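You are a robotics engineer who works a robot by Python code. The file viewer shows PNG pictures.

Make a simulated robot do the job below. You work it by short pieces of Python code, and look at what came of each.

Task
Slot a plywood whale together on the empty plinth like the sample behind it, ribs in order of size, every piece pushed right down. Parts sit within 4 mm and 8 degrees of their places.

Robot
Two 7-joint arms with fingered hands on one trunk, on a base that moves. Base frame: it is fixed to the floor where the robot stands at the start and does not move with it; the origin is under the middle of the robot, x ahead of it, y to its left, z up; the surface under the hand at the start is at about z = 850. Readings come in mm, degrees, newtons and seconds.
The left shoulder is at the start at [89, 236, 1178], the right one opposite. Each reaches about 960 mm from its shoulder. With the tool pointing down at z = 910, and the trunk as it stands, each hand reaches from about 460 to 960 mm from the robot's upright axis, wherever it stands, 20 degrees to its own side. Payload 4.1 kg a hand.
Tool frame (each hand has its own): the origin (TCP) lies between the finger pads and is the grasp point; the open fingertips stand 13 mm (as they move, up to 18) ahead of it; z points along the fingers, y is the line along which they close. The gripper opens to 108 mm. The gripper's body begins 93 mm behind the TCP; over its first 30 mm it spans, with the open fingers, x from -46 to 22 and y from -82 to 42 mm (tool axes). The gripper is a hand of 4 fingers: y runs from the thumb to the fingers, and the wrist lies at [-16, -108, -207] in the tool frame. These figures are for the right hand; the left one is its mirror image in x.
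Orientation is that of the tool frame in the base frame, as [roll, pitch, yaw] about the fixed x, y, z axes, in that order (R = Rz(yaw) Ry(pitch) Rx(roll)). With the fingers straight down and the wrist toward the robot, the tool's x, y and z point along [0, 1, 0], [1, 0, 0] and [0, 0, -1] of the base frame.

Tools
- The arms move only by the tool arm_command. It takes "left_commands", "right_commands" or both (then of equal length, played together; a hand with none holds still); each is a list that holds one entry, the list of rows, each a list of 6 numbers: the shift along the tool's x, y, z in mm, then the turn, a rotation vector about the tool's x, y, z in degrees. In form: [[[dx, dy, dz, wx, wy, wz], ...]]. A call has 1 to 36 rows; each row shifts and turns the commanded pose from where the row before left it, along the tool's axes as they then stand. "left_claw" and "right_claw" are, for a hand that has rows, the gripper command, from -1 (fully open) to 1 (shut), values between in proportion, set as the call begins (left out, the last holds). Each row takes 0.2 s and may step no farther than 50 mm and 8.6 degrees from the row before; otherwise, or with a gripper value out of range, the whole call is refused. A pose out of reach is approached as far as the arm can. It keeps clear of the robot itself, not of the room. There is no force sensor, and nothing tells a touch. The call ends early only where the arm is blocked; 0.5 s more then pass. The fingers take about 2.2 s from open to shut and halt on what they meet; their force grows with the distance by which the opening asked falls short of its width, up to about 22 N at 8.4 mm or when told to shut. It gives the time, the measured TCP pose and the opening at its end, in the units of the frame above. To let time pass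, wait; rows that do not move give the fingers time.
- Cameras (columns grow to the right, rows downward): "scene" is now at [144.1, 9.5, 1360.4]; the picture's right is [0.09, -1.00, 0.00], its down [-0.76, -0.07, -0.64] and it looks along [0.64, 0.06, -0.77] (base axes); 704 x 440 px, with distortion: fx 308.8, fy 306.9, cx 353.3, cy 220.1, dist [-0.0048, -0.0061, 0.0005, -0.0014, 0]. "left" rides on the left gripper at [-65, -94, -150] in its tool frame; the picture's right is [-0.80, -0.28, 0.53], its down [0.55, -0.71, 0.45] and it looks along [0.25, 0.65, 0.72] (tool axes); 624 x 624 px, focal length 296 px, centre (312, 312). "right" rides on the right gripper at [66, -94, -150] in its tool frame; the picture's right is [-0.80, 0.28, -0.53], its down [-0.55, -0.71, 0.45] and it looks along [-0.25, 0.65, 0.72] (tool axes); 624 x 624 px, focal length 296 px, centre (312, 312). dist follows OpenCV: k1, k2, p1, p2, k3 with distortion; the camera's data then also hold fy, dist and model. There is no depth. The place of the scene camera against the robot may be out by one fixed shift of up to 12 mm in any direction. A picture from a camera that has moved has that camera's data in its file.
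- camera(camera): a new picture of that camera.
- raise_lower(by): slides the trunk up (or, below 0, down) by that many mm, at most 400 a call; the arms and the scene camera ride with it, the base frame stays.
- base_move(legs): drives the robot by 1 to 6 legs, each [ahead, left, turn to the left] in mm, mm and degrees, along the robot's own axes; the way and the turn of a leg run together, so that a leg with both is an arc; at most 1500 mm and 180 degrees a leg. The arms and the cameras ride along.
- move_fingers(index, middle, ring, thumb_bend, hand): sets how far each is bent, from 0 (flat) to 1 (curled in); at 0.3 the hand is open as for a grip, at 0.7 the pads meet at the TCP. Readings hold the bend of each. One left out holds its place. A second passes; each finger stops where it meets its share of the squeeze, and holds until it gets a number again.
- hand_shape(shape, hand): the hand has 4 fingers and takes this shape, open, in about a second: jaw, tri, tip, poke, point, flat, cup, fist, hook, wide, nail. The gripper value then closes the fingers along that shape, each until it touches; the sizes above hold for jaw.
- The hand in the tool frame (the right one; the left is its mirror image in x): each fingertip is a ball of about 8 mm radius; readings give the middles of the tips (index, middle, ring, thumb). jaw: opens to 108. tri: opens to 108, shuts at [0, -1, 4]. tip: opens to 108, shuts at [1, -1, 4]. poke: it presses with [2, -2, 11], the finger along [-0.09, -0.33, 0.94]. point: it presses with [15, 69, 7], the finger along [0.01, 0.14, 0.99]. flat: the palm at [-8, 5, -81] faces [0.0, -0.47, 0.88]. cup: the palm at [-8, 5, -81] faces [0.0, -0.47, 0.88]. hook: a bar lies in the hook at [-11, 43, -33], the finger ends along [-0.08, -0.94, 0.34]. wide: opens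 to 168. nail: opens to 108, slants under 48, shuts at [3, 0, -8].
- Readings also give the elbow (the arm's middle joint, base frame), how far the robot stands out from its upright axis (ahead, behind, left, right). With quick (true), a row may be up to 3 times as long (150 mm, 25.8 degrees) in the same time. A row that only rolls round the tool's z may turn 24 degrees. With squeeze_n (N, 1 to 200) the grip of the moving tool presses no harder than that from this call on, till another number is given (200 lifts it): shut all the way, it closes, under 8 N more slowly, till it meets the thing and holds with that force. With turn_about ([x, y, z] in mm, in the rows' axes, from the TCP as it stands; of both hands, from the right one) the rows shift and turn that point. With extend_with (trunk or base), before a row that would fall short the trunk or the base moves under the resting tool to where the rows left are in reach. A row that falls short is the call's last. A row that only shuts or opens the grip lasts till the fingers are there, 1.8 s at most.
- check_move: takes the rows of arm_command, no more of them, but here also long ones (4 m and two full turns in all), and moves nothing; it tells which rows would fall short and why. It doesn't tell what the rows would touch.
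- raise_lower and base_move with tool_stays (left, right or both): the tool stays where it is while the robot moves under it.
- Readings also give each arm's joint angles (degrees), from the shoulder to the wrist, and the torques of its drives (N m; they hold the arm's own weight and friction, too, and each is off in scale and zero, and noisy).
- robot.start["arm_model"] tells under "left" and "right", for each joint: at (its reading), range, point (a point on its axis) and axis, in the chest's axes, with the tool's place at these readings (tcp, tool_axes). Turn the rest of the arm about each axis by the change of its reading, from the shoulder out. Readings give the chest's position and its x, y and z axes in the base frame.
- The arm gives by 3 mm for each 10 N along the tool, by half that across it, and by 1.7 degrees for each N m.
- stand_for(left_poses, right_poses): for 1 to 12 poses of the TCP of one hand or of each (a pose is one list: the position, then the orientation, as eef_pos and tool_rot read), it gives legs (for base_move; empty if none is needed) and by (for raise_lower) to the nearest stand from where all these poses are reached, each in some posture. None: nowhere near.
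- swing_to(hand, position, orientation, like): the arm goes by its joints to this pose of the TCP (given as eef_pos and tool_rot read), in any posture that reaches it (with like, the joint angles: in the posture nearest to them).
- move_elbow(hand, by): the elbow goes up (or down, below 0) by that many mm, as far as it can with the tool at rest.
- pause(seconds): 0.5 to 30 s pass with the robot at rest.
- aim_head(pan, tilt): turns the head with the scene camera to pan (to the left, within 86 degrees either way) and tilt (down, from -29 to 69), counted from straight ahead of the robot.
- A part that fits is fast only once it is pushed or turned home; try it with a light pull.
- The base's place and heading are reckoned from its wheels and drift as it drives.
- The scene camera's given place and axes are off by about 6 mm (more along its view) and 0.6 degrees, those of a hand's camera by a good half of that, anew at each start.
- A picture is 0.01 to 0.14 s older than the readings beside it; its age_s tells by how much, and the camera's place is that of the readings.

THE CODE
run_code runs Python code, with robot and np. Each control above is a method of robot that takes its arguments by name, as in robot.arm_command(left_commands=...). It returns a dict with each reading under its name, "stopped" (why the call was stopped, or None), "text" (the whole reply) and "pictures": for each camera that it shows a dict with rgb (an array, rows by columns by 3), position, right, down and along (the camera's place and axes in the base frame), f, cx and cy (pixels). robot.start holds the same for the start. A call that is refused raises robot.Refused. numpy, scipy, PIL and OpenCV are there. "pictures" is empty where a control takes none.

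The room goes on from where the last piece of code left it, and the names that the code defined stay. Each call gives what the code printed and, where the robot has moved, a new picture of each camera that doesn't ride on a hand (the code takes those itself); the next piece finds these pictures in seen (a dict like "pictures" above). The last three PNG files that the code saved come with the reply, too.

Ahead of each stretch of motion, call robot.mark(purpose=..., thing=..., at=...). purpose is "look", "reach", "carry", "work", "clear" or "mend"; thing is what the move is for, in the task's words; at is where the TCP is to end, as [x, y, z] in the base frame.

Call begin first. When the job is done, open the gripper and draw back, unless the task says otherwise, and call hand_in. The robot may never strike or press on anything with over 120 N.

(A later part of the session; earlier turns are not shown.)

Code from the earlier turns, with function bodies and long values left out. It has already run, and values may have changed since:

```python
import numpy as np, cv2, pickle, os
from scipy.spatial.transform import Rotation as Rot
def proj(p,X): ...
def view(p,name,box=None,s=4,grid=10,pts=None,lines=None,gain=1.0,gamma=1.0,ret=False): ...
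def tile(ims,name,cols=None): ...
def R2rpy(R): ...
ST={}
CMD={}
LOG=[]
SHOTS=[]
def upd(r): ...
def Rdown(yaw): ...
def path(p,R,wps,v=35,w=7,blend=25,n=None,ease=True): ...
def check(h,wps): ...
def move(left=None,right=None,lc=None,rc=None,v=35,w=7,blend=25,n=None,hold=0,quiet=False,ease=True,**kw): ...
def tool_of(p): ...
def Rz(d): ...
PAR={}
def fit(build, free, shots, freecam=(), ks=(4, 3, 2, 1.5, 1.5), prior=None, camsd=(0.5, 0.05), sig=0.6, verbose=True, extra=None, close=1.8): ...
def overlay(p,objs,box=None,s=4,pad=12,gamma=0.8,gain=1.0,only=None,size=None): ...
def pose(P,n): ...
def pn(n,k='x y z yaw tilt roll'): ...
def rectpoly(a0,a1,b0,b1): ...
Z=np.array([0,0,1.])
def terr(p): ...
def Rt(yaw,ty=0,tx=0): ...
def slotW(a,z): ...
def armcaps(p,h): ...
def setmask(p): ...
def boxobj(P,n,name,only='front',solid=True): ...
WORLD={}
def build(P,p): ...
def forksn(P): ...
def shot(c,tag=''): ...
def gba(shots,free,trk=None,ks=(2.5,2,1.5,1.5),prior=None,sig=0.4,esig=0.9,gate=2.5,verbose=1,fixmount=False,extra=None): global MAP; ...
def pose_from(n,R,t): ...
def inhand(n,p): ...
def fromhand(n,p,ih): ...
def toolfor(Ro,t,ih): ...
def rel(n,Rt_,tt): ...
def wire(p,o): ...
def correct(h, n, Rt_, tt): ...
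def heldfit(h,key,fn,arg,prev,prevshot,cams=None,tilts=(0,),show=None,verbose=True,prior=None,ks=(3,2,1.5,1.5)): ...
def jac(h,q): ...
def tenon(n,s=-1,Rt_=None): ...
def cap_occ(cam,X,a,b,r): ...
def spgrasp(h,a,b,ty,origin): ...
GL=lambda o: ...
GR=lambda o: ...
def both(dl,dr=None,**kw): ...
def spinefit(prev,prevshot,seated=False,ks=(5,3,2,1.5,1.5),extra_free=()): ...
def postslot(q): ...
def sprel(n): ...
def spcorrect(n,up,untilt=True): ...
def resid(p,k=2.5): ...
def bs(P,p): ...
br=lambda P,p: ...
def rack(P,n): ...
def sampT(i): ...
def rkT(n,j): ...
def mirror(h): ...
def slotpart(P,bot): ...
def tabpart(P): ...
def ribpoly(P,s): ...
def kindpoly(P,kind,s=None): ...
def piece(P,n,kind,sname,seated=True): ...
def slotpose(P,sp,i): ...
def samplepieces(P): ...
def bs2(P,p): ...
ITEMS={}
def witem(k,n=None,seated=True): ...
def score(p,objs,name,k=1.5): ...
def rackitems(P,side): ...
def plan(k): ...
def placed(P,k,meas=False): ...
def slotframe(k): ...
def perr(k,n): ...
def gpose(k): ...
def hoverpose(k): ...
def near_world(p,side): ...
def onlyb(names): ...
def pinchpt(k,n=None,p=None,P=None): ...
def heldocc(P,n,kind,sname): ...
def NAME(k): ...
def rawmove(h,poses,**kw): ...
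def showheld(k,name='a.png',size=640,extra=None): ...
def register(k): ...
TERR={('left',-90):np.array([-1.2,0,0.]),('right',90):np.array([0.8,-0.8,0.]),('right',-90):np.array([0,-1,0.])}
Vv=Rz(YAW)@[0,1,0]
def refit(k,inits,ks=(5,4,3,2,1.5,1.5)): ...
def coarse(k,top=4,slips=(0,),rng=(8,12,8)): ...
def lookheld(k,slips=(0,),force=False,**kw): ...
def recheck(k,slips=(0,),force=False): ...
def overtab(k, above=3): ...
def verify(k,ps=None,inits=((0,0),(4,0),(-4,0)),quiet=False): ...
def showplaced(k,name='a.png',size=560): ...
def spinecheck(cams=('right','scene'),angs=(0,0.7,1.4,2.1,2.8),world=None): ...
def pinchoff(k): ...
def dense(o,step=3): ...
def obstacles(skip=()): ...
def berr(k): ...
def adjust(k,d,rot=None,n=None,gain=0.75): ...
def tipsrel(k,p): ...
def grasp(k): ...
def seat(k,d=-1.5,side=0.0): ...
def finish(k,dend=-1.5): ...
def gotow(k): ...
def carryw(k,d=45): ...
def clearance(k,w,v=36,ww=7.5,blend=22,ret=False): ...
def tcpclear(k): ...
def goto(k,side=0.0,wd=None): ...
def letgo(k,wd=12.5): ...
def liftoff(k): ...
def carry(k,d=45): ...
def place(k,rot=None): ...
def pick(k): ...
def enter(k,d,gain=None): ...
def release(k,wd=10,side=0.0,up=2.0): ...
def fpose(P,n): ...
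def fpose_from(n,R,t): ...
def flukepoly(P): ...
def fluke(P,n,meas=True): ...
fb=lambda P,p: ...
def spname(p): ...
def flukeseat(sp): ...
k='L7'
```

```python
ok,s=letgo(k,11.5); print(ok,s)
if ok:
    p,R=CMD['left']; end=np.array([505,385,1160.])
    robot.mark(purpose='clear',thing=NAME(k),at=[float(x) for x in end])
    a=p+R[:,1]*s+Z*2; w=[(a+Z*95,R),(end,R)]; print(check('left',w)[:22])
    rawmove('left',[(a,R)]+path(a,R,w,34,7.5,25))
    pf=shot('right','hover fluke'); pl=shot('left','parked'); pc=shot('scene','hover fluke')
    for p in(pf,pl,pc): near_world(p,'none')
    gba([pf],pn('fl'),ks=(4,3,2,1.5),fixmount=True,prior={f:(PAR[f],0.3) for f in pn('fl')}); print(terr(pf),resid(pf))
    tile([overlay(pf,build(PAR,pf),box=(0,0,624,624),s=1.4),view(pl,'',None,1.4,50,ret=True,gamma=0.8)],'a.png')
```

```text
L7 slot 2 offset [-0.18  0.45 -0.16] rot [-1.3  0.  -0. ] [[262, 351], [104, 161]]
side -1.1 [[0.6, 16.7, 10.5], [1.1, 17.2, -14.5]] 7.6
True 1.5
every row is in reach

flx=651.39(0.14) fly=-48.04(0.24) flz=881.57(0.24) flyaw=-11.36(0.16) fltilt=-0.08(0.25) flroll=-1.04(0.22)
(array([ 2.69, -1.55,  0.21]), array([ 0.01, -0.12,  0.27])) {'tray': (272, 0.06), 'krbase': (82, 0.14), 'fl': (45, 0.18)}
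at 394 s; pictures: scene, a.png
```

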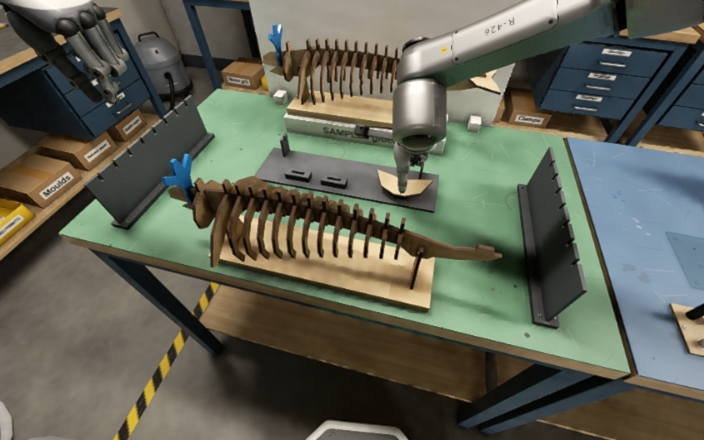

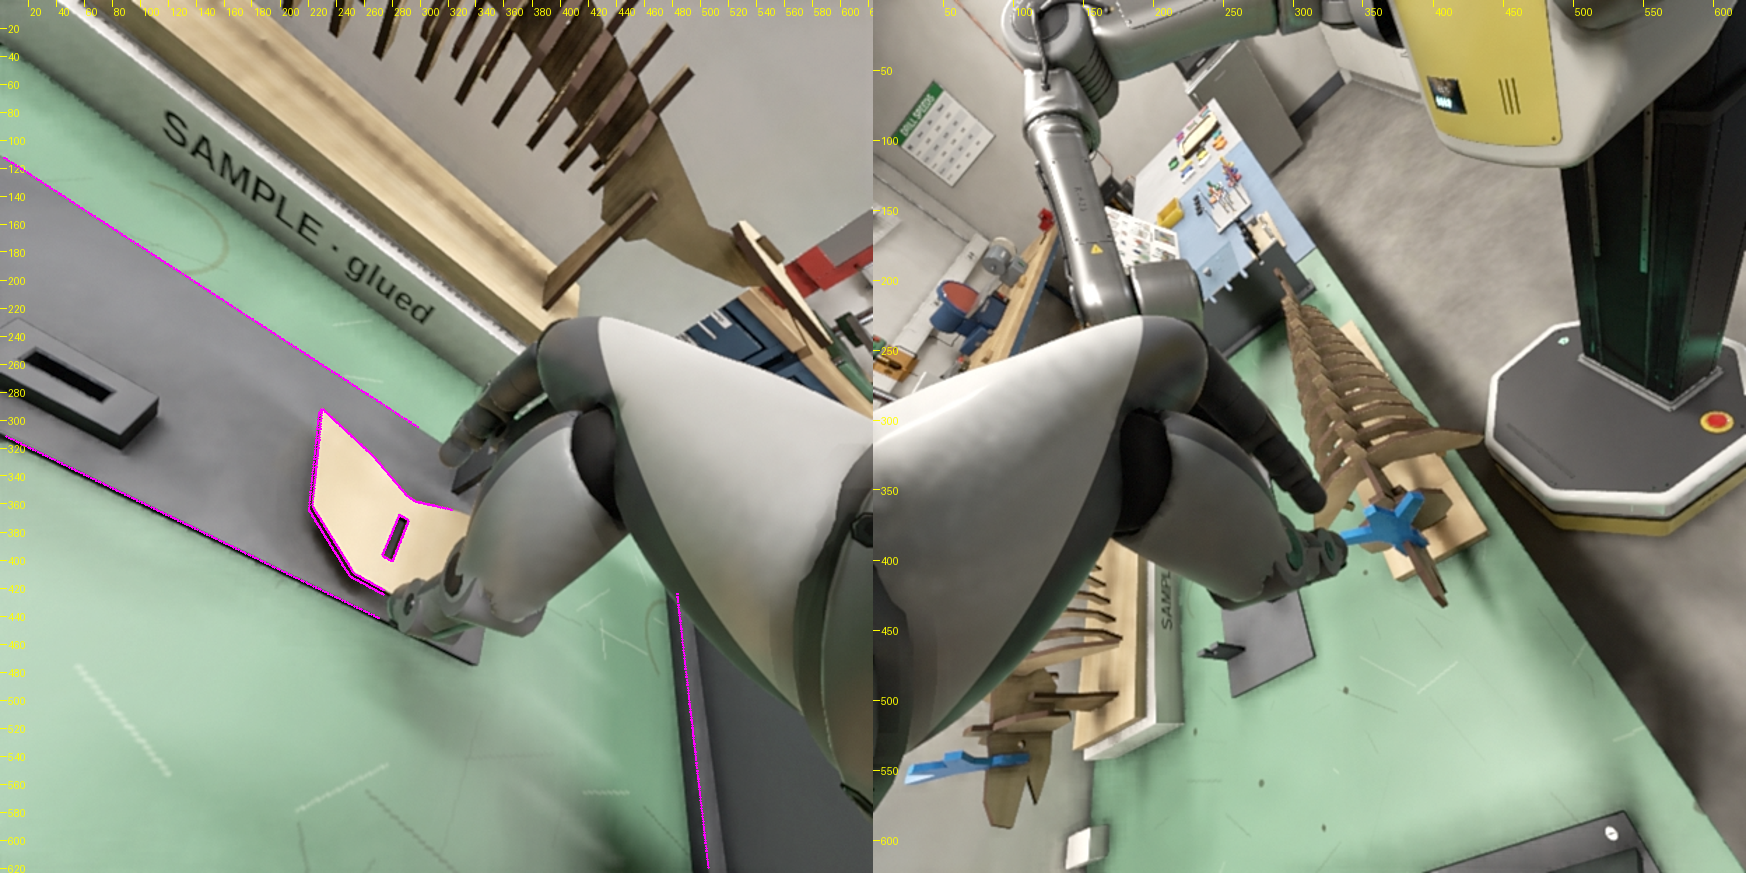

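```python
Rf,tf=fpose(PAR,'fl'); FP=np.array([-1.5,0.5,4.7])
def ftips(p,n='fl'):
    R,t=fpose(PAR,n); P_,R_=tool_of(p); f=np.array(p['st']['right_fingertips'],float)
    return ((P_+f[[0,3]]@R_.T)-t)@R
for dy in(2.6,-2.6):
    R_=Rdown(90+PAR['flyaw']+dy); print(dy,Rz(PAR['flyaw']).T@R_@np.array([3,65,0.]))
dy=min((2.6,-2.6),key=lambda d:abs((Rz(PAR['flyaw']).T@Rdown(90+PAR['flyaw']+d)@np.array([3,65,0.]))[1]))
Rg=Rdown(90+PAR['flyaw']+dy); Pg=tf-Rf[:,0]*1.0+Z*0.3-Rg@FP; e=terr(pf)
robot.mark(purpose='reach',thing='tail fluke',at=[float(x) for x in Pg])
move(right=[(Pg-e[0]*[0.8,0.8,1],Rg)],v=12,quiet=True)
pg=shot('right','at fluke'); near_world(pg,'none')
gba([pg],pn('fl'),ks=(4,3,2,1.5),fixmount=True,prior={f:(PAR[f],0.1) for f in pn('fl')}); print(terr(pg),resid(pg)); print(ftips(pg),ST['right_fingertips'])
overlay(pg,build(PAR,pg),box=(170,260,420,480),s=4,gamma=0.7).save('a.png')
```

```text
2.6 [64.8   5.95  0.  ]
-2.6 [65.07  0.05  0.  ]
flx=651.39(0.08) fly=-48.02(0.10) flz=881.54(0.09) flyaw=-11.34(0.08) fltilt=-0.10(0.09) flroll=-1.03(0.09)
(array([ 0.82, -1.41,  0.29]), array([-0.19, -0.26,  0.07])) {'tray': (278, 0.05), 'krbase': (67, 0.07), 'fl': (41, 0.11)}
[[ 37.27  -0.93  -1.08]
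 [-41.87  -1.11   2.54]] [[-0.2, 40.0, 5.7], [-9.8, -4.0, -51.2], [-26.6, -8.2, -60.4], [-3.9, -39.1, 3.1]]
at 395 s; pictures: scene, a.png
```

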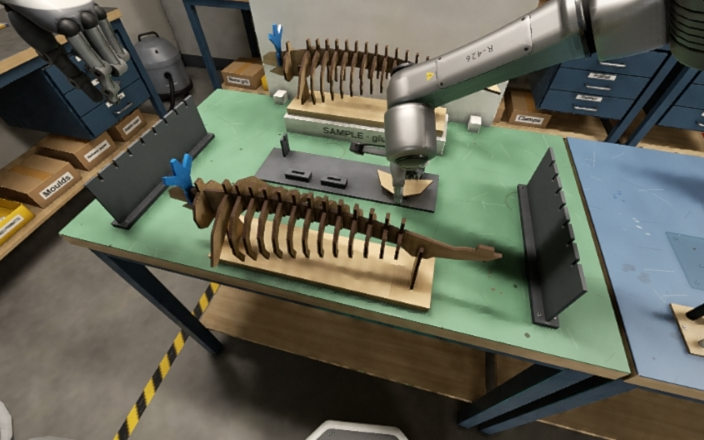

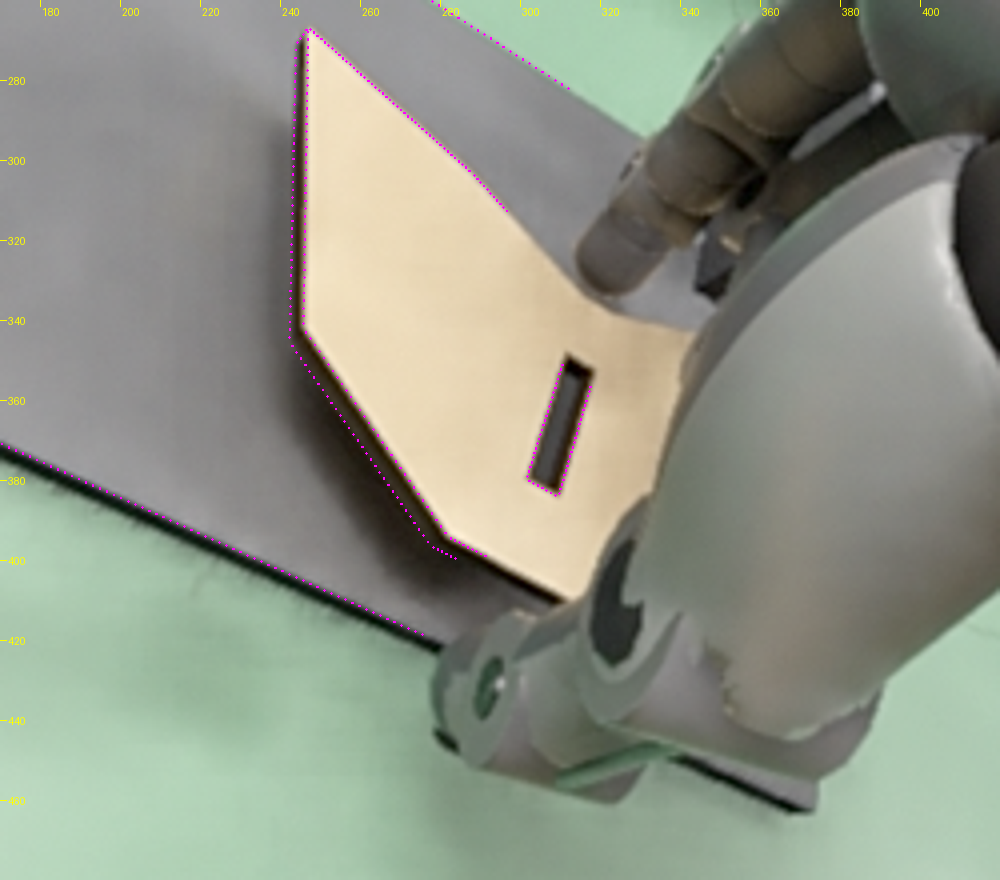

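```python
P_,R_=tool_of(pg); f=np.array(pg['st']['right_fingertips'],float); print(proj(pg,P_+f[[0,3]]@R_.T))
p,R=CMD['right']; q=p-Z*1.2+Rf[:,0]*0.8+Rf[:,1]*0.5
rawmove('right',[(q,R)])
r=upd(robot.arm_command(right_commands=[[[0.]*6]],right_claw=1.0,squeeze_n=2.3)); LOG.append((dict(ST),dict(CMD)))
print(ST['right_fingertips'],ST['right_grip_width'],ST['time'])
src='''
FL={}
def finhand(n,p):
    P_,R_=tool_of(p); R,t=fpose(PAR,n); return R_.T@R,R_.T@(t-P_)
def ffromhand(n,p,ih):
    P_,R_=tool_of(p); fpose_from(n,R_@ih[0],P_+R_@ih[1])
'''
exec(src)
p1=shot('right','grip fluke'); near_world(p1,'none'); n='f%d'%p1['id']; PAR.update({n+f_[2:]:PAR[f_] for f_ in pn('fl')})
p1['world']['fluke']=('fluke',(n,)); del WORLD['fluke']
p1['mask']=[np.array([[338,340],[360,305],[400,270],[624,270],[624,624],[330,470],[274,445],[278,415],[312,408],[325,385]]),np.array([[310,325],[340,270],[400,240],[400,300],[345,345],[322,340]])]
gba([p1],pn(n),ks=(3,2,1.5),fixmount=True,prior={f_:(PAR[f_],0.6 if f_[-1] in 'xyz' else 1.5) for f_ in pn(n)}); print(resid(p1)); print(ftips(p1,n))
FL.update(n=n,p=p1)
overlay(p1,build(PAR,p1),box=(170,260,420,480),s=4,gamma=0.7).save('a.png')
```

```text
[[321.89 324.75]
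 [292.55 430.18]]
[[0.5, 26.0, 5.0], [-10.0, -4.6, -54.0], [-26.7, -7.0, -62.0], [-3.5, -37.0, 3.1]] 44.8 397.5
f353x=650.42(0.31) f353y=-47.82(0.40) f353z=880.79(0.48) f353yaw=-10.32(0.54) f353tilt=-0.61(0.91) f353roll=-2.38(1.18)
{'tray': (286, 0.06), 'krbase': (16, 0.1), 'f353': (46, 0.14)}
[[ 25.6    0.28  -0.72]
 [-37.42   0.2    3.39]]
at 398 s; pictures: scene, a.png
```

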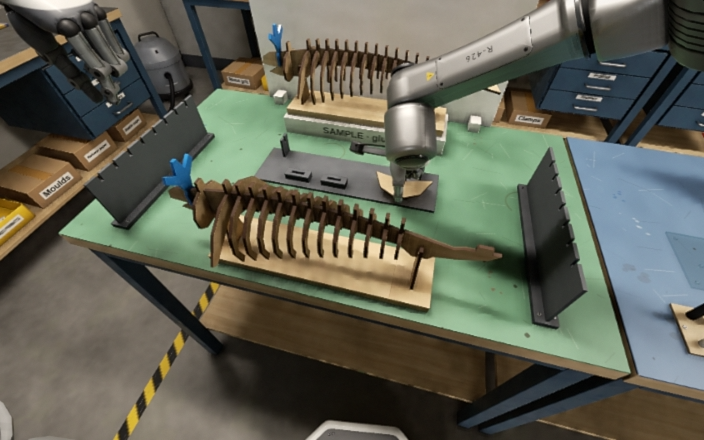

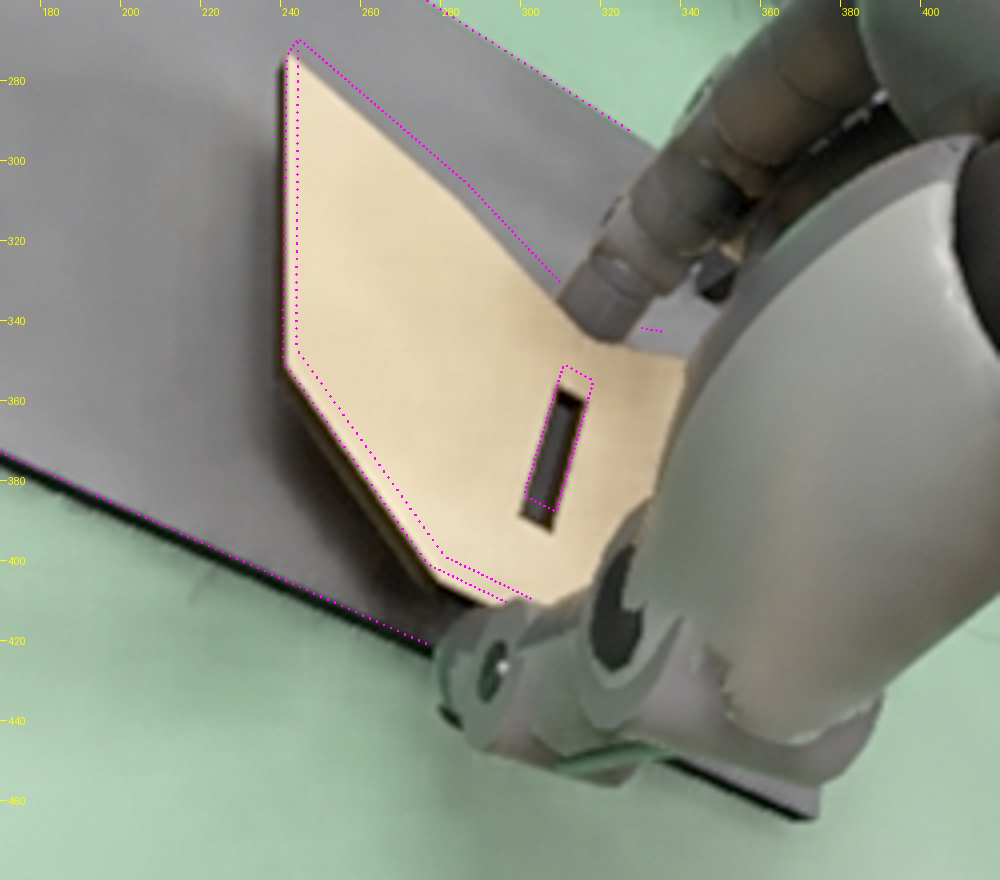

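```python
fpose_from(n,Rf,tf-Rf[:,0]*6.0); PAR[n+'roll']=-0.5
gba([p1],pn(n),ks=(4,3,2,1.5,1.5),fixmount=True,prior={f_:(PAR[f_],(0.5 if f_[-1]=='z' else 2) if f_[-1] in 'xyz' else 1.5) for f_ in pn(n)}); print(resid(p1)); print(ftips(p1,n))
print(score(p1,build(PAR,p1),n))
overlay(p1,build(PAR,p1),box=(170,260,420,480),s=4,gamma=0.7).save('a.png')
```

```text
f353x=646.01(0.24) f353y=-46.62(0.47) f353z=881.54(0.38) f353yaw=-10.99(0.34) f353tilt=-0.24(0.47) f353roll=-0.30(0.38)
{'tray': (285, 0.06), 'krbase': (17, 0.07), 'f353': (50, 0.1)}
[[ 30.16   0.15  -0.62]
 [-32.96  -0.63   1.19]]
(np.float64(220.42224714282736), 254)
at 398 s; pictures: a.png
```

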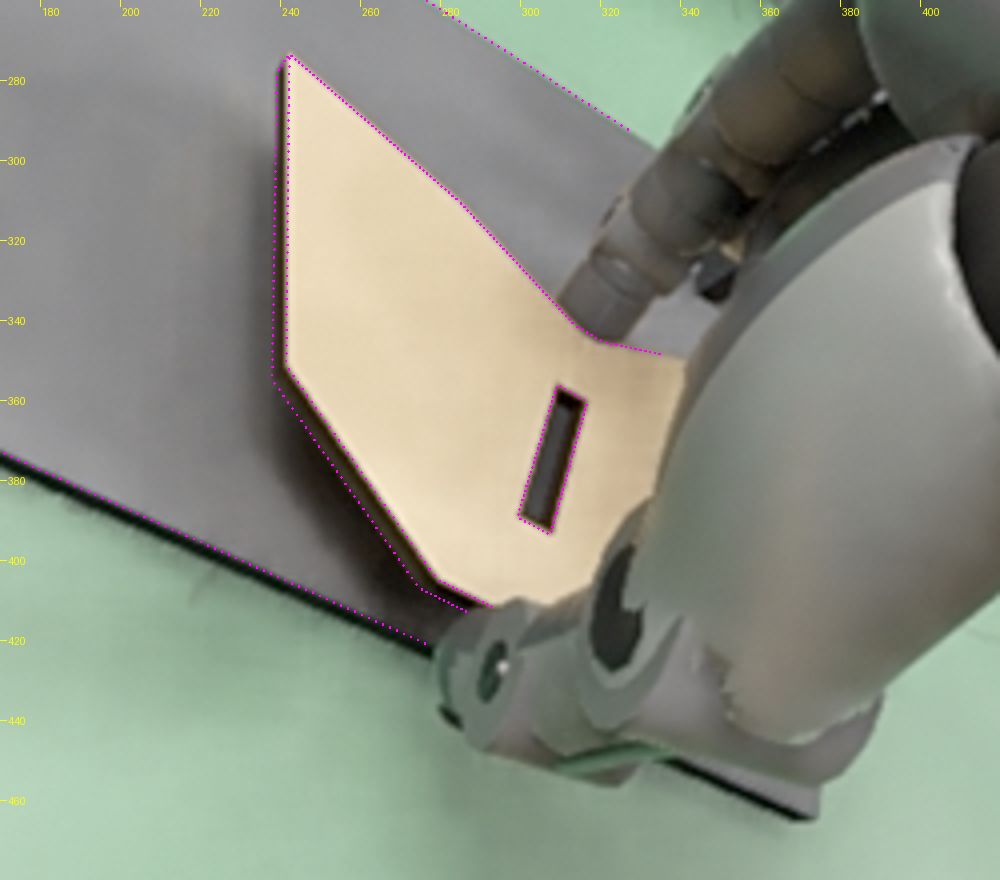

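```python
TS=[SHOTS[i] for i in(83,81,79,75,77,85)]
for i,(a,b) in {5:(412.5,69.6),6:(427.4,69.6),7:(427.4,81.6),8:(451.1,81.6),9:(451.1,69.6),10:(464.3,69.6),11:(449.7,54.3)}.items(): PAR['sv%da'%i]=a; PAR['sv%db'%i]=b
fr=['sv%d%s'%(i,c_) for i in range(3,14) for c_ in 'ab']
fit(onlyb(['sp']),fr,TS,ks=(2,1.5,1.5),prior={f_:(PAR[f_],0.6) for f_ in fr})
src='''
MASKF=[np.array([[338,340],[360,305],[400,270],[624,270],[624,624],[330,470],[274,445],[278,413],[312,406],[325,385]]),np.array([[306,335],[325,295],[360,255],[420,225],[624,290],[400,300],[345,347],[322,346]])]
def ferr(n=None):
    R,t=fpose(PAR,n or FL['n']); Rs_,ts=flukeseat('sq')
    return Rs_.T@(t-R[:,2]*PAR['th']/2-ts)+[0,0,PAR['th']/2],Rot.from_matrix(Rs_.T@R).as_rotvec(degrees=True)
def flook(cams=('right','scene'),fitsq=True,inits=((0,0,0),),sd=(0.6,0.8,0.8),placed=False):
    ps=[shot(c_,'held fluke') for c_ in cams]; n='f%d'%ps[0]['id']; ih=finhand(FL['n'],FL['p']); tp=ftips(FL['p'],FL['n']); ffromhand(n,ps[0],ih)
    for p in ps:
        near_world(p,'none'); p['world']['fluke']=('fluke',(n,False))
        if p['cam']=='right': p['mask']=MASKF
    pr={f:(PAR[f],0.7 if f[-1] in 'xy' else 0.2 if f[-1]=='z' else 1.0 if f=='sqtilt' else 0.15) for f in pn('sq')}
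    if not fitsq: pr={f:(PAR[f],0.01) for f in pn('sq')}
    gba(ps,pn('sq'),ks=(4,3,2,1.5),fixmount=True,verbose=0,prior=pr)
    for p in ps: p['world']['fluke']=('fluke',(n,True))
    P_,R_=tool_of(ps[0]); W=P_+np.array(ps[0]['st']['right_fingertips'],float)[[0,3]]@R_.T
    def ex(P):
        R,t=fpose(P,n); return (((W-t)@R-tp)/np.array(sd)).ravel()
    best=None
    for ro,pi,dz in inits:
        ffromhand(n,ps[0],ih); R,t=fpose(PAR,n); fpose_from(n,R@Rot.from_rotvec([ro,pi,0],degrees=True).as_matrix(),t+Z*dz)
        fit(onlyb([n]),pn(n),ps,ks=(4,3,2,1.5,1.5),verbose=False,extra=ex)
        sc=np.array([score(p,build(PAR,p),n) for p in ps]); val=sc[:,0].sum()-0.25*sc[:,1].sum()
        if best is None or val>best[0]: best=(val,sc,{f:PAR[f] for f in pn(n)})
    PAR.update(best[2]); FL.update(n=n,p=ps[0],ps=ps,q=best[1][0,0]/max(best[1][0,1],1)); e,w=ferr()
    print('fluke t=%.0f err(along,across,up)'%ST['time'],e,'rot',w.round(1),'tips',ftips(ps[0],n).round(1).tolist(),'turned',Rot.from_matrix(ih[0].T@finhand(n,ps[0])[0]).as_rotvec(degrees=True).round(1),best[1].round().astype(int).tolist(),'terr',terr(ps[0])[0].round(1),'sq',[round(PAR[f],2) for f in pn('sq')])
    return e,w
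def fshow(name='a.png',size=800): tile([overlay(p,build(PAR,p),only=[FL['n']],size=size,pad=40 if p['cam']=='right' else 20,gamma=0.7) for p in FL['ps']],name)
'''
open('/workdir/runs/start0/lib22.py','w').write(src); exec(compile(src,'/workdir/runs/start0/lib22.py','exec'))
print([(i,round(PAR['sv%da'%i],1),round(PAR['sv%db'%i],1)) for i in range(3,14)])
p,R=CMD['right']; Rt_,tt=flukeseat('sq')
robot.mark(purpose='carry',thing='tail fluke',at=[float(x) for x in tt+Z*5])
rawmove('right',[(p+Z*z,R) for z in(2,7,16,30,46,56)]); print(ST['right_fingertips'])
e,w=flook(fitsq=False,inits=((0,0,0),(6,0,0),(-6,0,0))); fshow()
```

```text
sv3a=343.24(0.58) sv3b=76.84(0.18) sv4a=397.58(0.50) sv4b=62.28(0.17) sv5a=412.56(0.51) sv5b=69.28(0.19) sv6a=426.91(0.23) sv6b=69.12(0.20) sv7a=427.03(0.22) sv7b=81.57(0.12) sv8a=450.91(0.15) sv8b=81.24(0.13) sv9a=450.68(0.16) sv9b=69.28(0.15) sv10a=464.39(0.25) sv10b=69.46(0.16) sv11a=449.63(0.29) sv11b=53.74(0.16) sv12a=403.22(0.54) sv12b=39.19(0.17) sv13a=370.48(0.37) sv13b=34.01(0.18)
  n,med {83: (348, 0.25), 81: (343, 0.22), 79: (332, 0.17), 75: (370, 0.35), 77: (332, 0.19), 85: (204, 0.25)}
[(3, np.float64(343.2), np.float64(76.8)), (4, np.float64(397.6), np.float64(62.3)), (5, np.float64(412.6), np.float64(69.3)), (6, np.float64(426.9), np.float64(69.1)), (7, np.float64(427.0), np.float64(81.6)), (8, np.float64(450.9), np.float64(81.2)), (9, np.float64(450.7), np.float64(69.3)), (10, np.float64(464.4), np.float64(69.5)), (11, np.float64(449.6), np.float64(53.7)), (12, np.float64(403.2), np.float64(39.2)), (13, np.float64(370.5), np.float64(34.0))]
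[[-0.9, 26.0, 4.0], [-10.2, -4.4, -56.2], [-26.9, -7.4, -63.0], [-3.9, -36.7, 3.1]]
fluke t=399 err(along,across,up) [-147.19  209.58  -50.38] rot [-0.8 -1.5 88.3] tips [[29.9, -0.9, 0.3], [-32.9, -1.2, 1.3]] turned [-1.4 -0.2 -0.4] [[199, 243], [37, 80]] terr [ 1.2 -1.9  1. ] sq [np.float64(488.89), np.float64(276.23), np.float64(915.63), np.float64(-99.72), np.float64(-0.07), np.float64(0.07)]
at 399 s; pictures: scene, a.png
```

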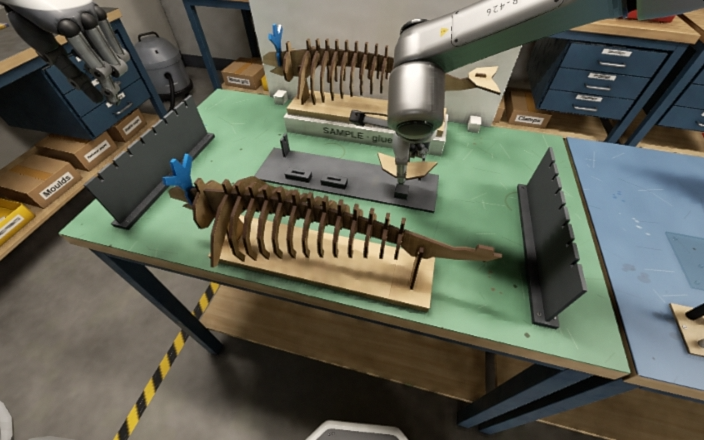

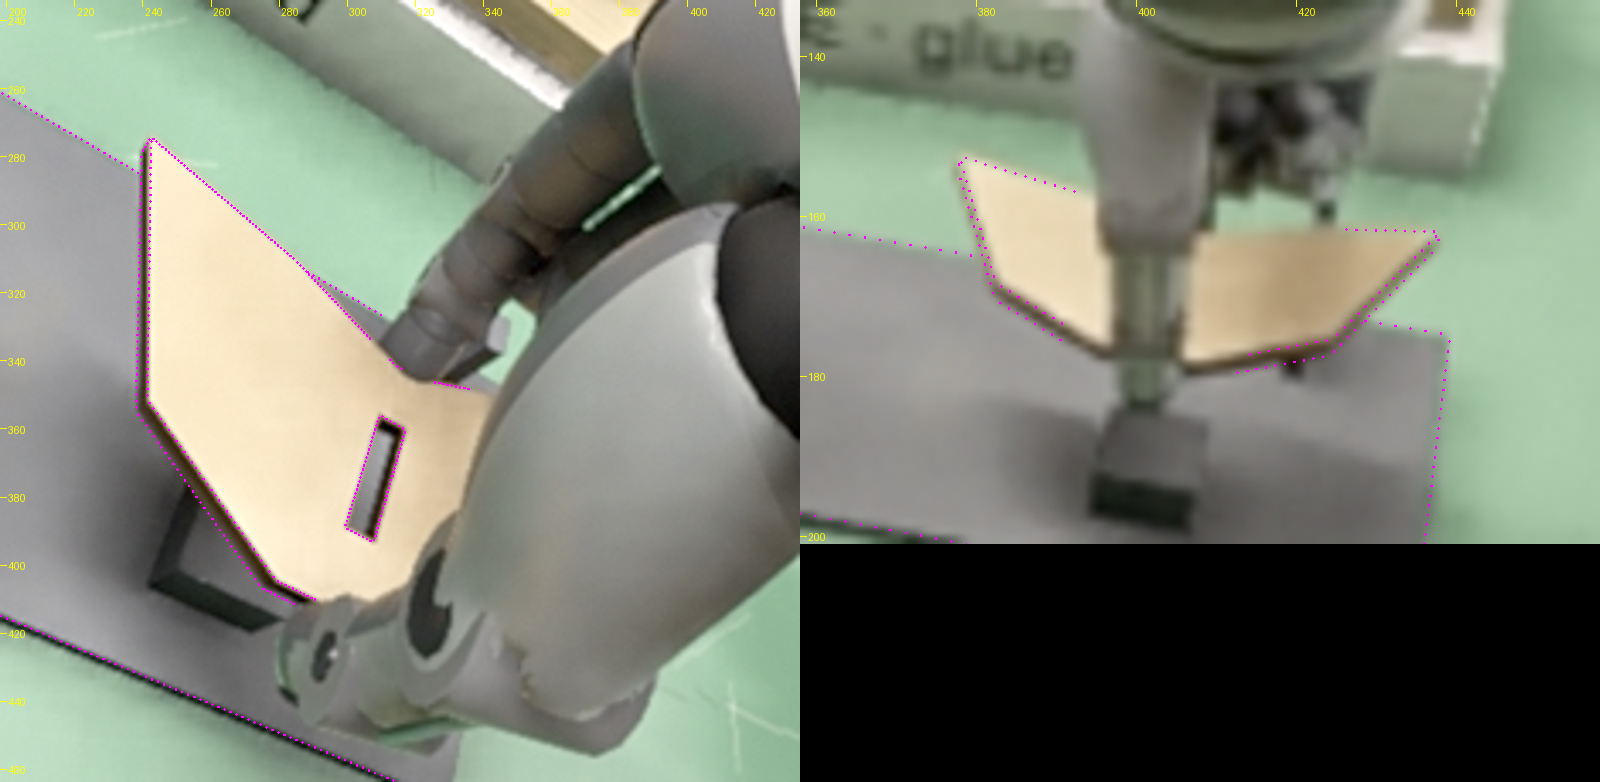

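```python
p=FL['p']; R,t=fpose(PAR,FL['n']); rp=np.array(rectpoly(-PAR['fk_l'],PAR['fk_l'],-PAR['fk_w'],PAR['fk_w'])); rp=np.r_[rp,rp[:1]]
L=[(proj(p,t+rp@R[:,:2].T+R[:,2]*z),col) for z,col in((2.875,(255,0,0)),(-2.875,(0,255,255)))]
fp_=np.array(flukepoly(PAR)); L+=[(proj(p,t+fp_@R[:,:2].T+R[:,2]*z),col) for z,col in((2.875,(255,0,0)),(-2.875,(0,255,255)))]
tile([view(p,'',(262,345,332,415),11,10,ret=True,gamma=0.7),view(p,'',(262,345,332,415),11,10,lines=L,ret=True,gamma=0.7)],'a.png')
PAR['ft_a']=(PAR['sv6a']+PAR['sv7a']+PAR['sv8a']+PAR['sv9a'])/4+0.05; PAR['ft_b']=69.4; print(PAR['ft_a'])
def fcarryw(d):
    ih=finhand(FL['n'],FL['p']); Rs_,ts=flukeseat('sq'); R0=Rs_@ih[0].T; P_=ts+Rs_[:,2]*d-R0@ih[1]-TERR['right',-90]
    p,R=CMD['right']; Rm=R@Rot.from_rotvec(Rot.from_matrix(R.T@R0).as_rotvec()*0.45).as_matrix()
    m=p*0.58+P_*0.42; m[2]=P_[2]+28; m[:2]-=Vv[:2]*10
    return [(p+Z*25,R),(m,Rm),(P_+Z*28,R0),(P_,R0)]
TERR['right',-90]=np.array([0.3,0.,0.]); w=fcarryw(24); print([a.round() for a,b in w],R2rpy(w[-1][1]),check('right',w)[:22])
ih=finhand(FL['n'],FL['p']); o=fluke(PAR,FL['n'])[0]; Lp=((dense(o)-t)@R)@ih[0].T+ih[1]; T,names=obstacles()
print([ '%s:%.0f'%(names[T.query(q+Lp@Q.T)[1][T.query(q+Lp@Q.T)[0].argmin()]],T.query(q+Lp@Q.T)[0].min()) for q,Q in path(*CMD['right'],w,28,6,20)])
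```

```text
438.9334548555826
[array([649., -45., 966.]), array([ 549., -103., 1045.]), array([ 415., -160., 1045.]), array([ 415., -160., 1017.])] [-179.91   -1.4   -12.25] every row is in reach

['tray:89', 'tray:107', 'tray:118', 'R1:120', 'L2:109', 'L2:101', 'L2:96', 'L2:94', 'sq:85', 'sq:69', 'sq:55', 'sq:44', 'sq:40', 'sq:41', 'sq:41', 'sq:40', 'sq:29', 'sq:17']
at 399 s; pictures: scene, a.png
```

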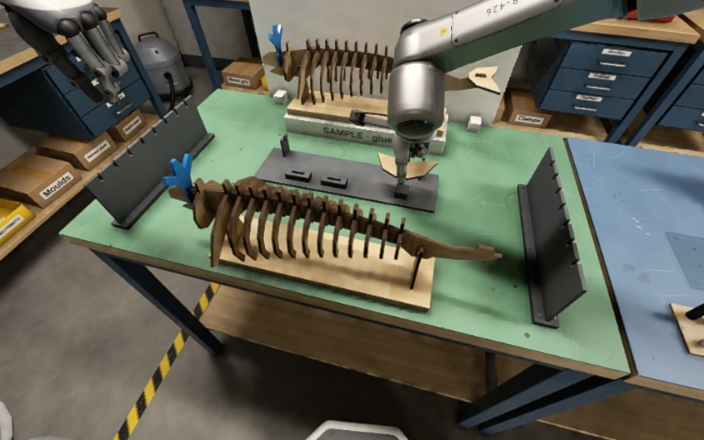

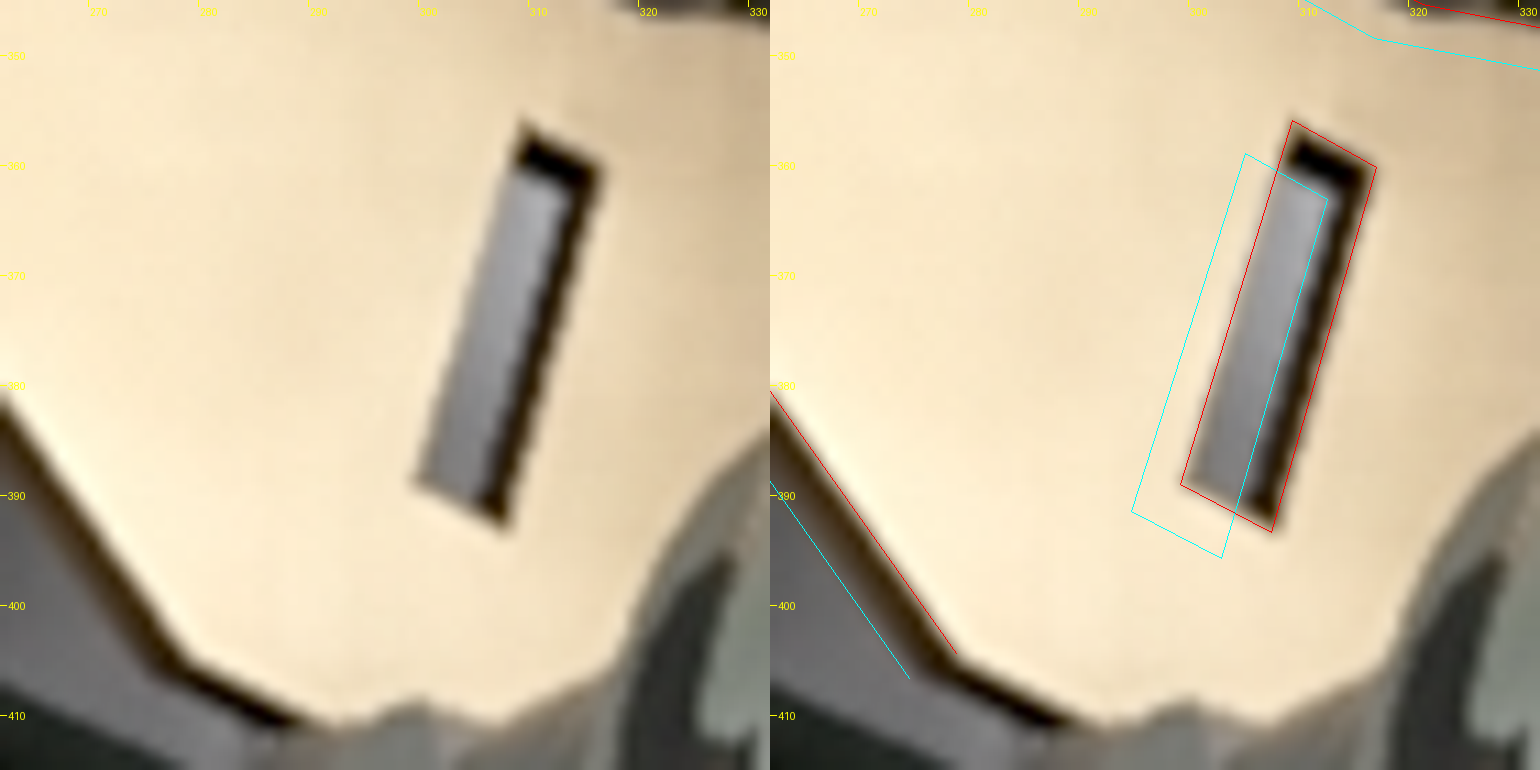

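```python
robot.mark(purpose='carry',thing='tail fluke',at=[float(x) for x in w[-1][0]-Z*24])
move(right=w,v=28,w=6,blend=20,quiet=True)
e,w=flook(inits=((0,0,0),(6,0,0),(-6,0,0))); fshow()
```

```text
fluke t=403 err(along,across,up) [ 1.69  2.   24.83] rot [-0.  -0.1  0.3] tips [[30.2, -1.3, -0.1], [-32.4, -1.0, 1.1]] turned [0.2 0.2 0.3] [[198, 239], [117, 141]] terr [ 1.7 -1.9  0. ] sq [np.float64(489.53), np.float64(276.6), np.float64(915.52), np.float64(-99.73), np.float64(0.28), np.float64(0.04)]
at 403 s; pictures: scene, a.png
```

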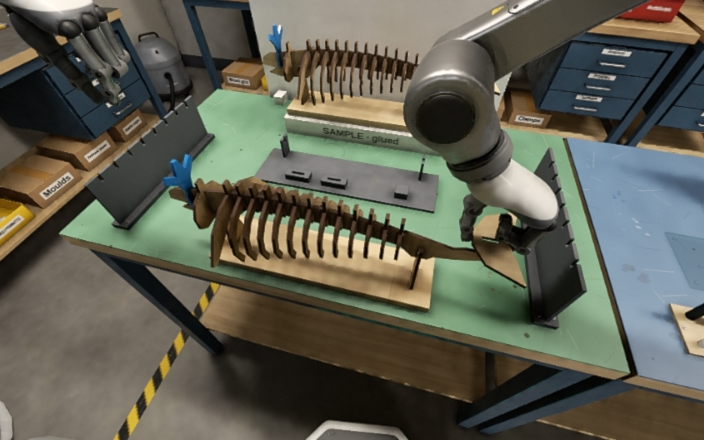

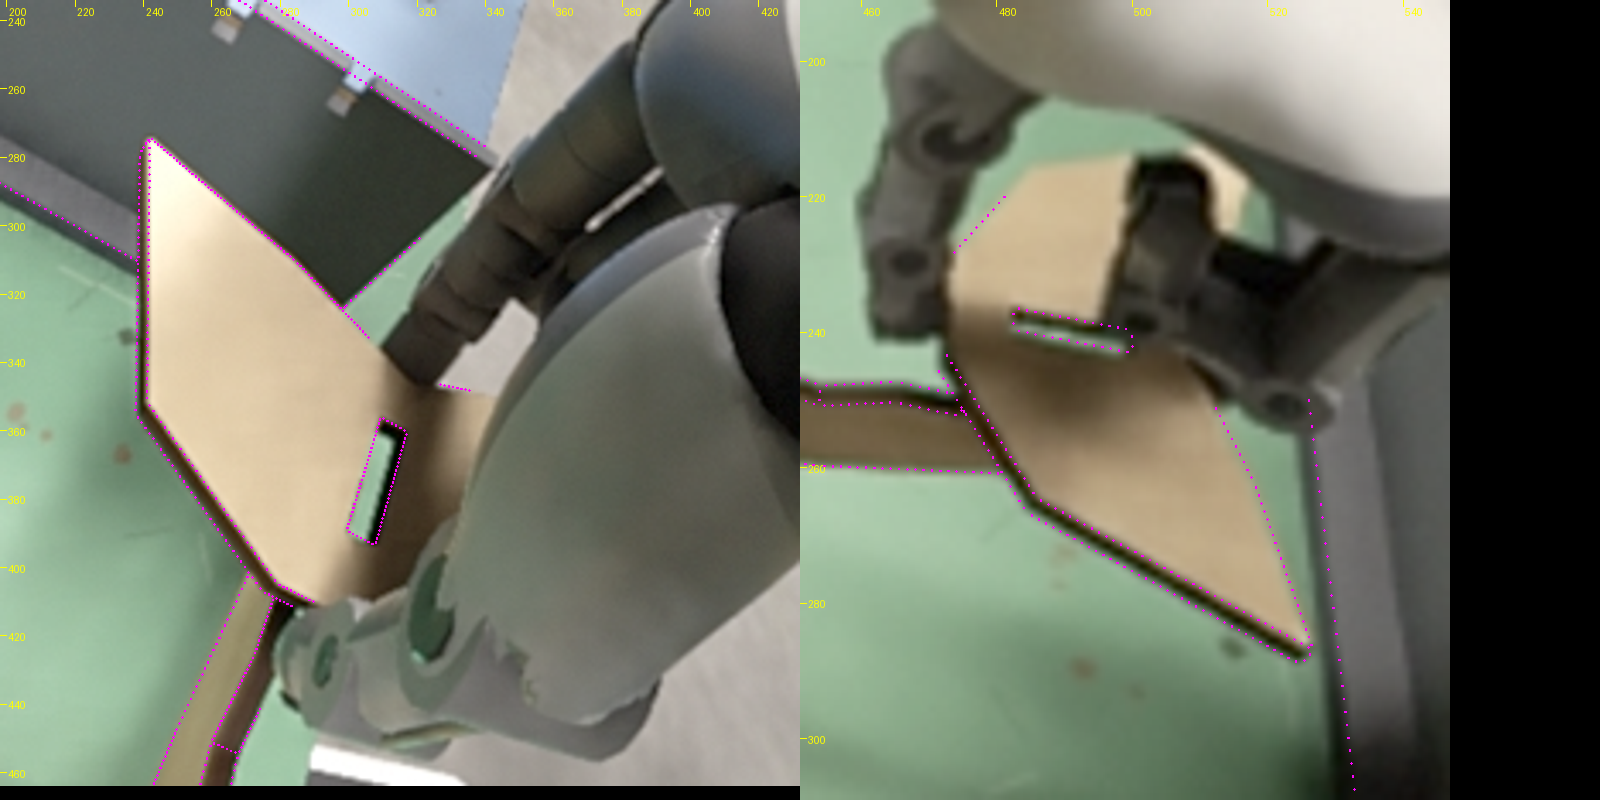

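```python
Rs_,ts=flukeseat('sq'); p,R=CMD['right']; a=p+Rs_@np.array([-e[0]*0.7,-e[1]*0.8,14.3-e[2]])
rawmove('right',[(a+Z*6,R),(a+Z*2,R),(a,R)])
e,w=flook()
def slotzoom(name='b.png'):
    ims=[]
    for p in FL['ps']:
        R,t=fpose(PAR,FL['n']); Rq,tq=pose(PAR,'sq'); rp=np.array(rectpoly(-PAR['fk_l'],PAR['fk_l'],-PAR['fk_w'],PAR['fk_w'])); rp=np.r_[rp,rp[:1]]
        L=[(proj(p,t+rp@R[:,:2].T+R[:,2]*z),col) for z,col in((2.875,(255,0,0)),(-2.875,(0,255,255)))]
        tb=np.array([(-10.3,-2.875),(10.3,-2.875),(10.3,2.875),(-10.3,2.875),(-10.3,-2.875)]); L+=[(proj(p,tq+Rq[:,0]*(PAR['ft_a']+tb[:,:1])+Rq[:,1]*81.5+Rq[:,2]*tb[:,1:]),(255,255,0))]
        c_=proj(p,t)[0]; r=26 if p['cam']=='right' else 16; box=(c_[0]-r,c_[1]-r,c_[0]+r,c_[1]+r)
        ims+=[view(p,'',box,240/r,10,ret=True,gamma=0.55),view(p,'',box,240/r,10,lines=L,ret=True,gamma=0.55)]
    tile(ims,name)
slotzoom()
```

```text
fluke t=404 err(along,across,up) [ 1.26 -0.41 15.43] rot [0.1 0.3 0.4] tips [[30.3, -1.3, -0.1], [-32.4, -0.9, 0.7]] turned [0.1 0.3 0.1] [[207, 240], [114, 138]] terr [ 0.8 -2.5  0.9] sq [np.float64(489.73), np.float64(276.65), np.float64(915.43), np.float64(-99.73), np.float64(0.32), np.float64(0.04)]
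at 404 s; pictures: scene, b.png
```

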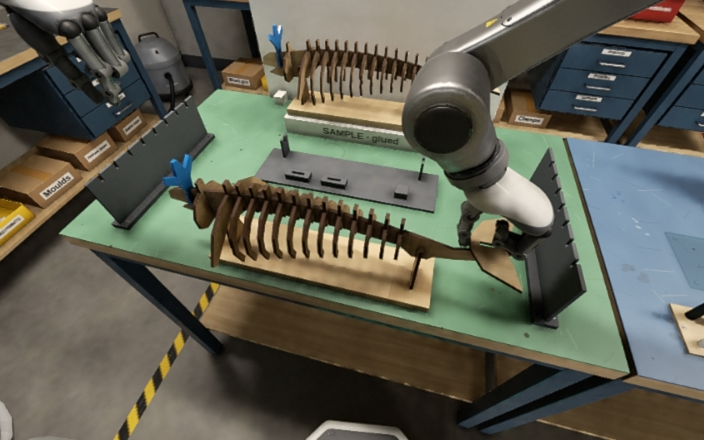

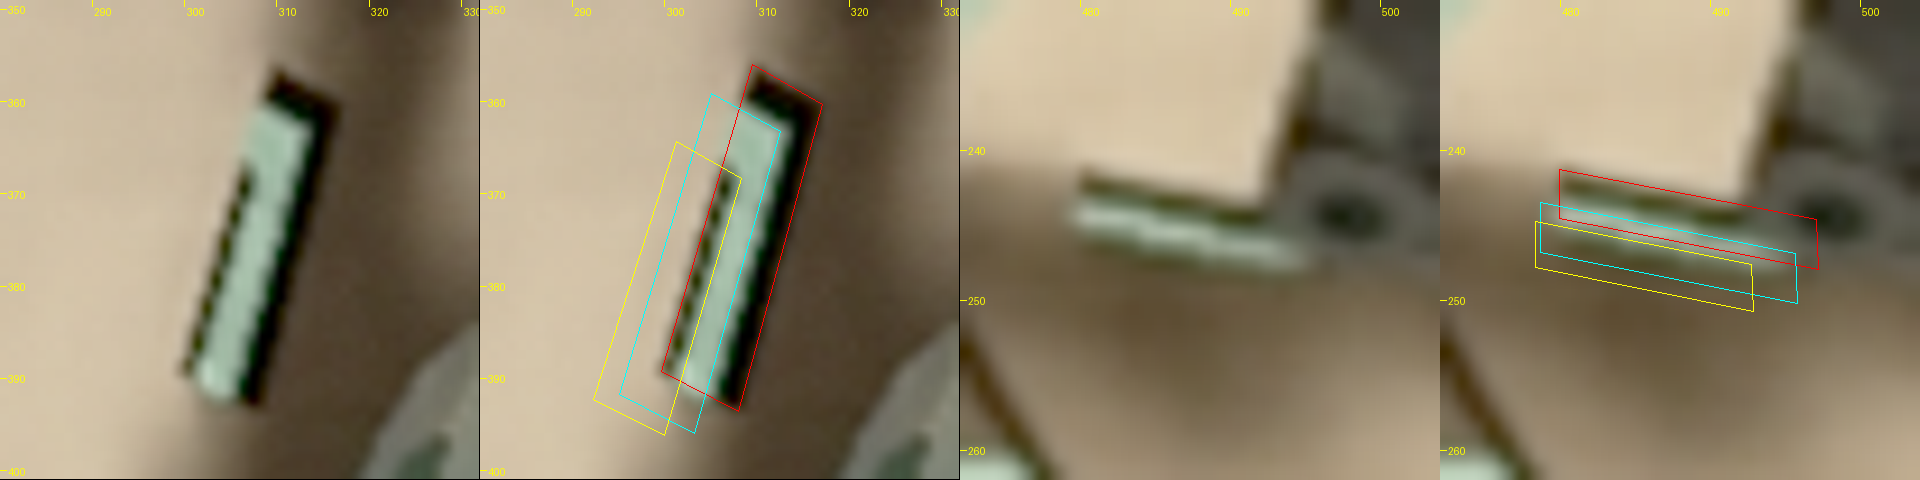

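```python
p,R=CMD['right']; a=p+Rs_@np.array([-0.8,0.25,0]); D=e[2]-10.3
robot.mark(purpose='work',thing='tail fluke',at=[float(x) for x in a-Z*(e[2]-2)])
rawmove('right',[(a-Z*0.8,R),(a-Z*2.4,R),(a-Z*3.8,R),(a-Z*D,R)])
e,w=flook(inits=((0,0,0),(6,0,0),(-6,0,0),(0,0,1.5)),sd=(0.6,0.8,1.5)); fshow(); slotzoom()
```

```text
fluke t=406 err(along,across,up) [-0.63 -1.58  9.76] rot [ 6.   2.4 -0.2] tips [[31.1, -0.4, 1.3], [-31.6, -0.7, -0.2]] turned [ 5.8  2.1 -0.6] [[45, 243], [67, 135]] terr [-0.2 -2.2  0.5] sq [np.float64(489.75), np.float64(276.6), np.float64(915.33), np.float64(-99.75), np.float64(0.23), np.float64(0.06)]
at 406 s; pictures: scene, a.png, b.png
```

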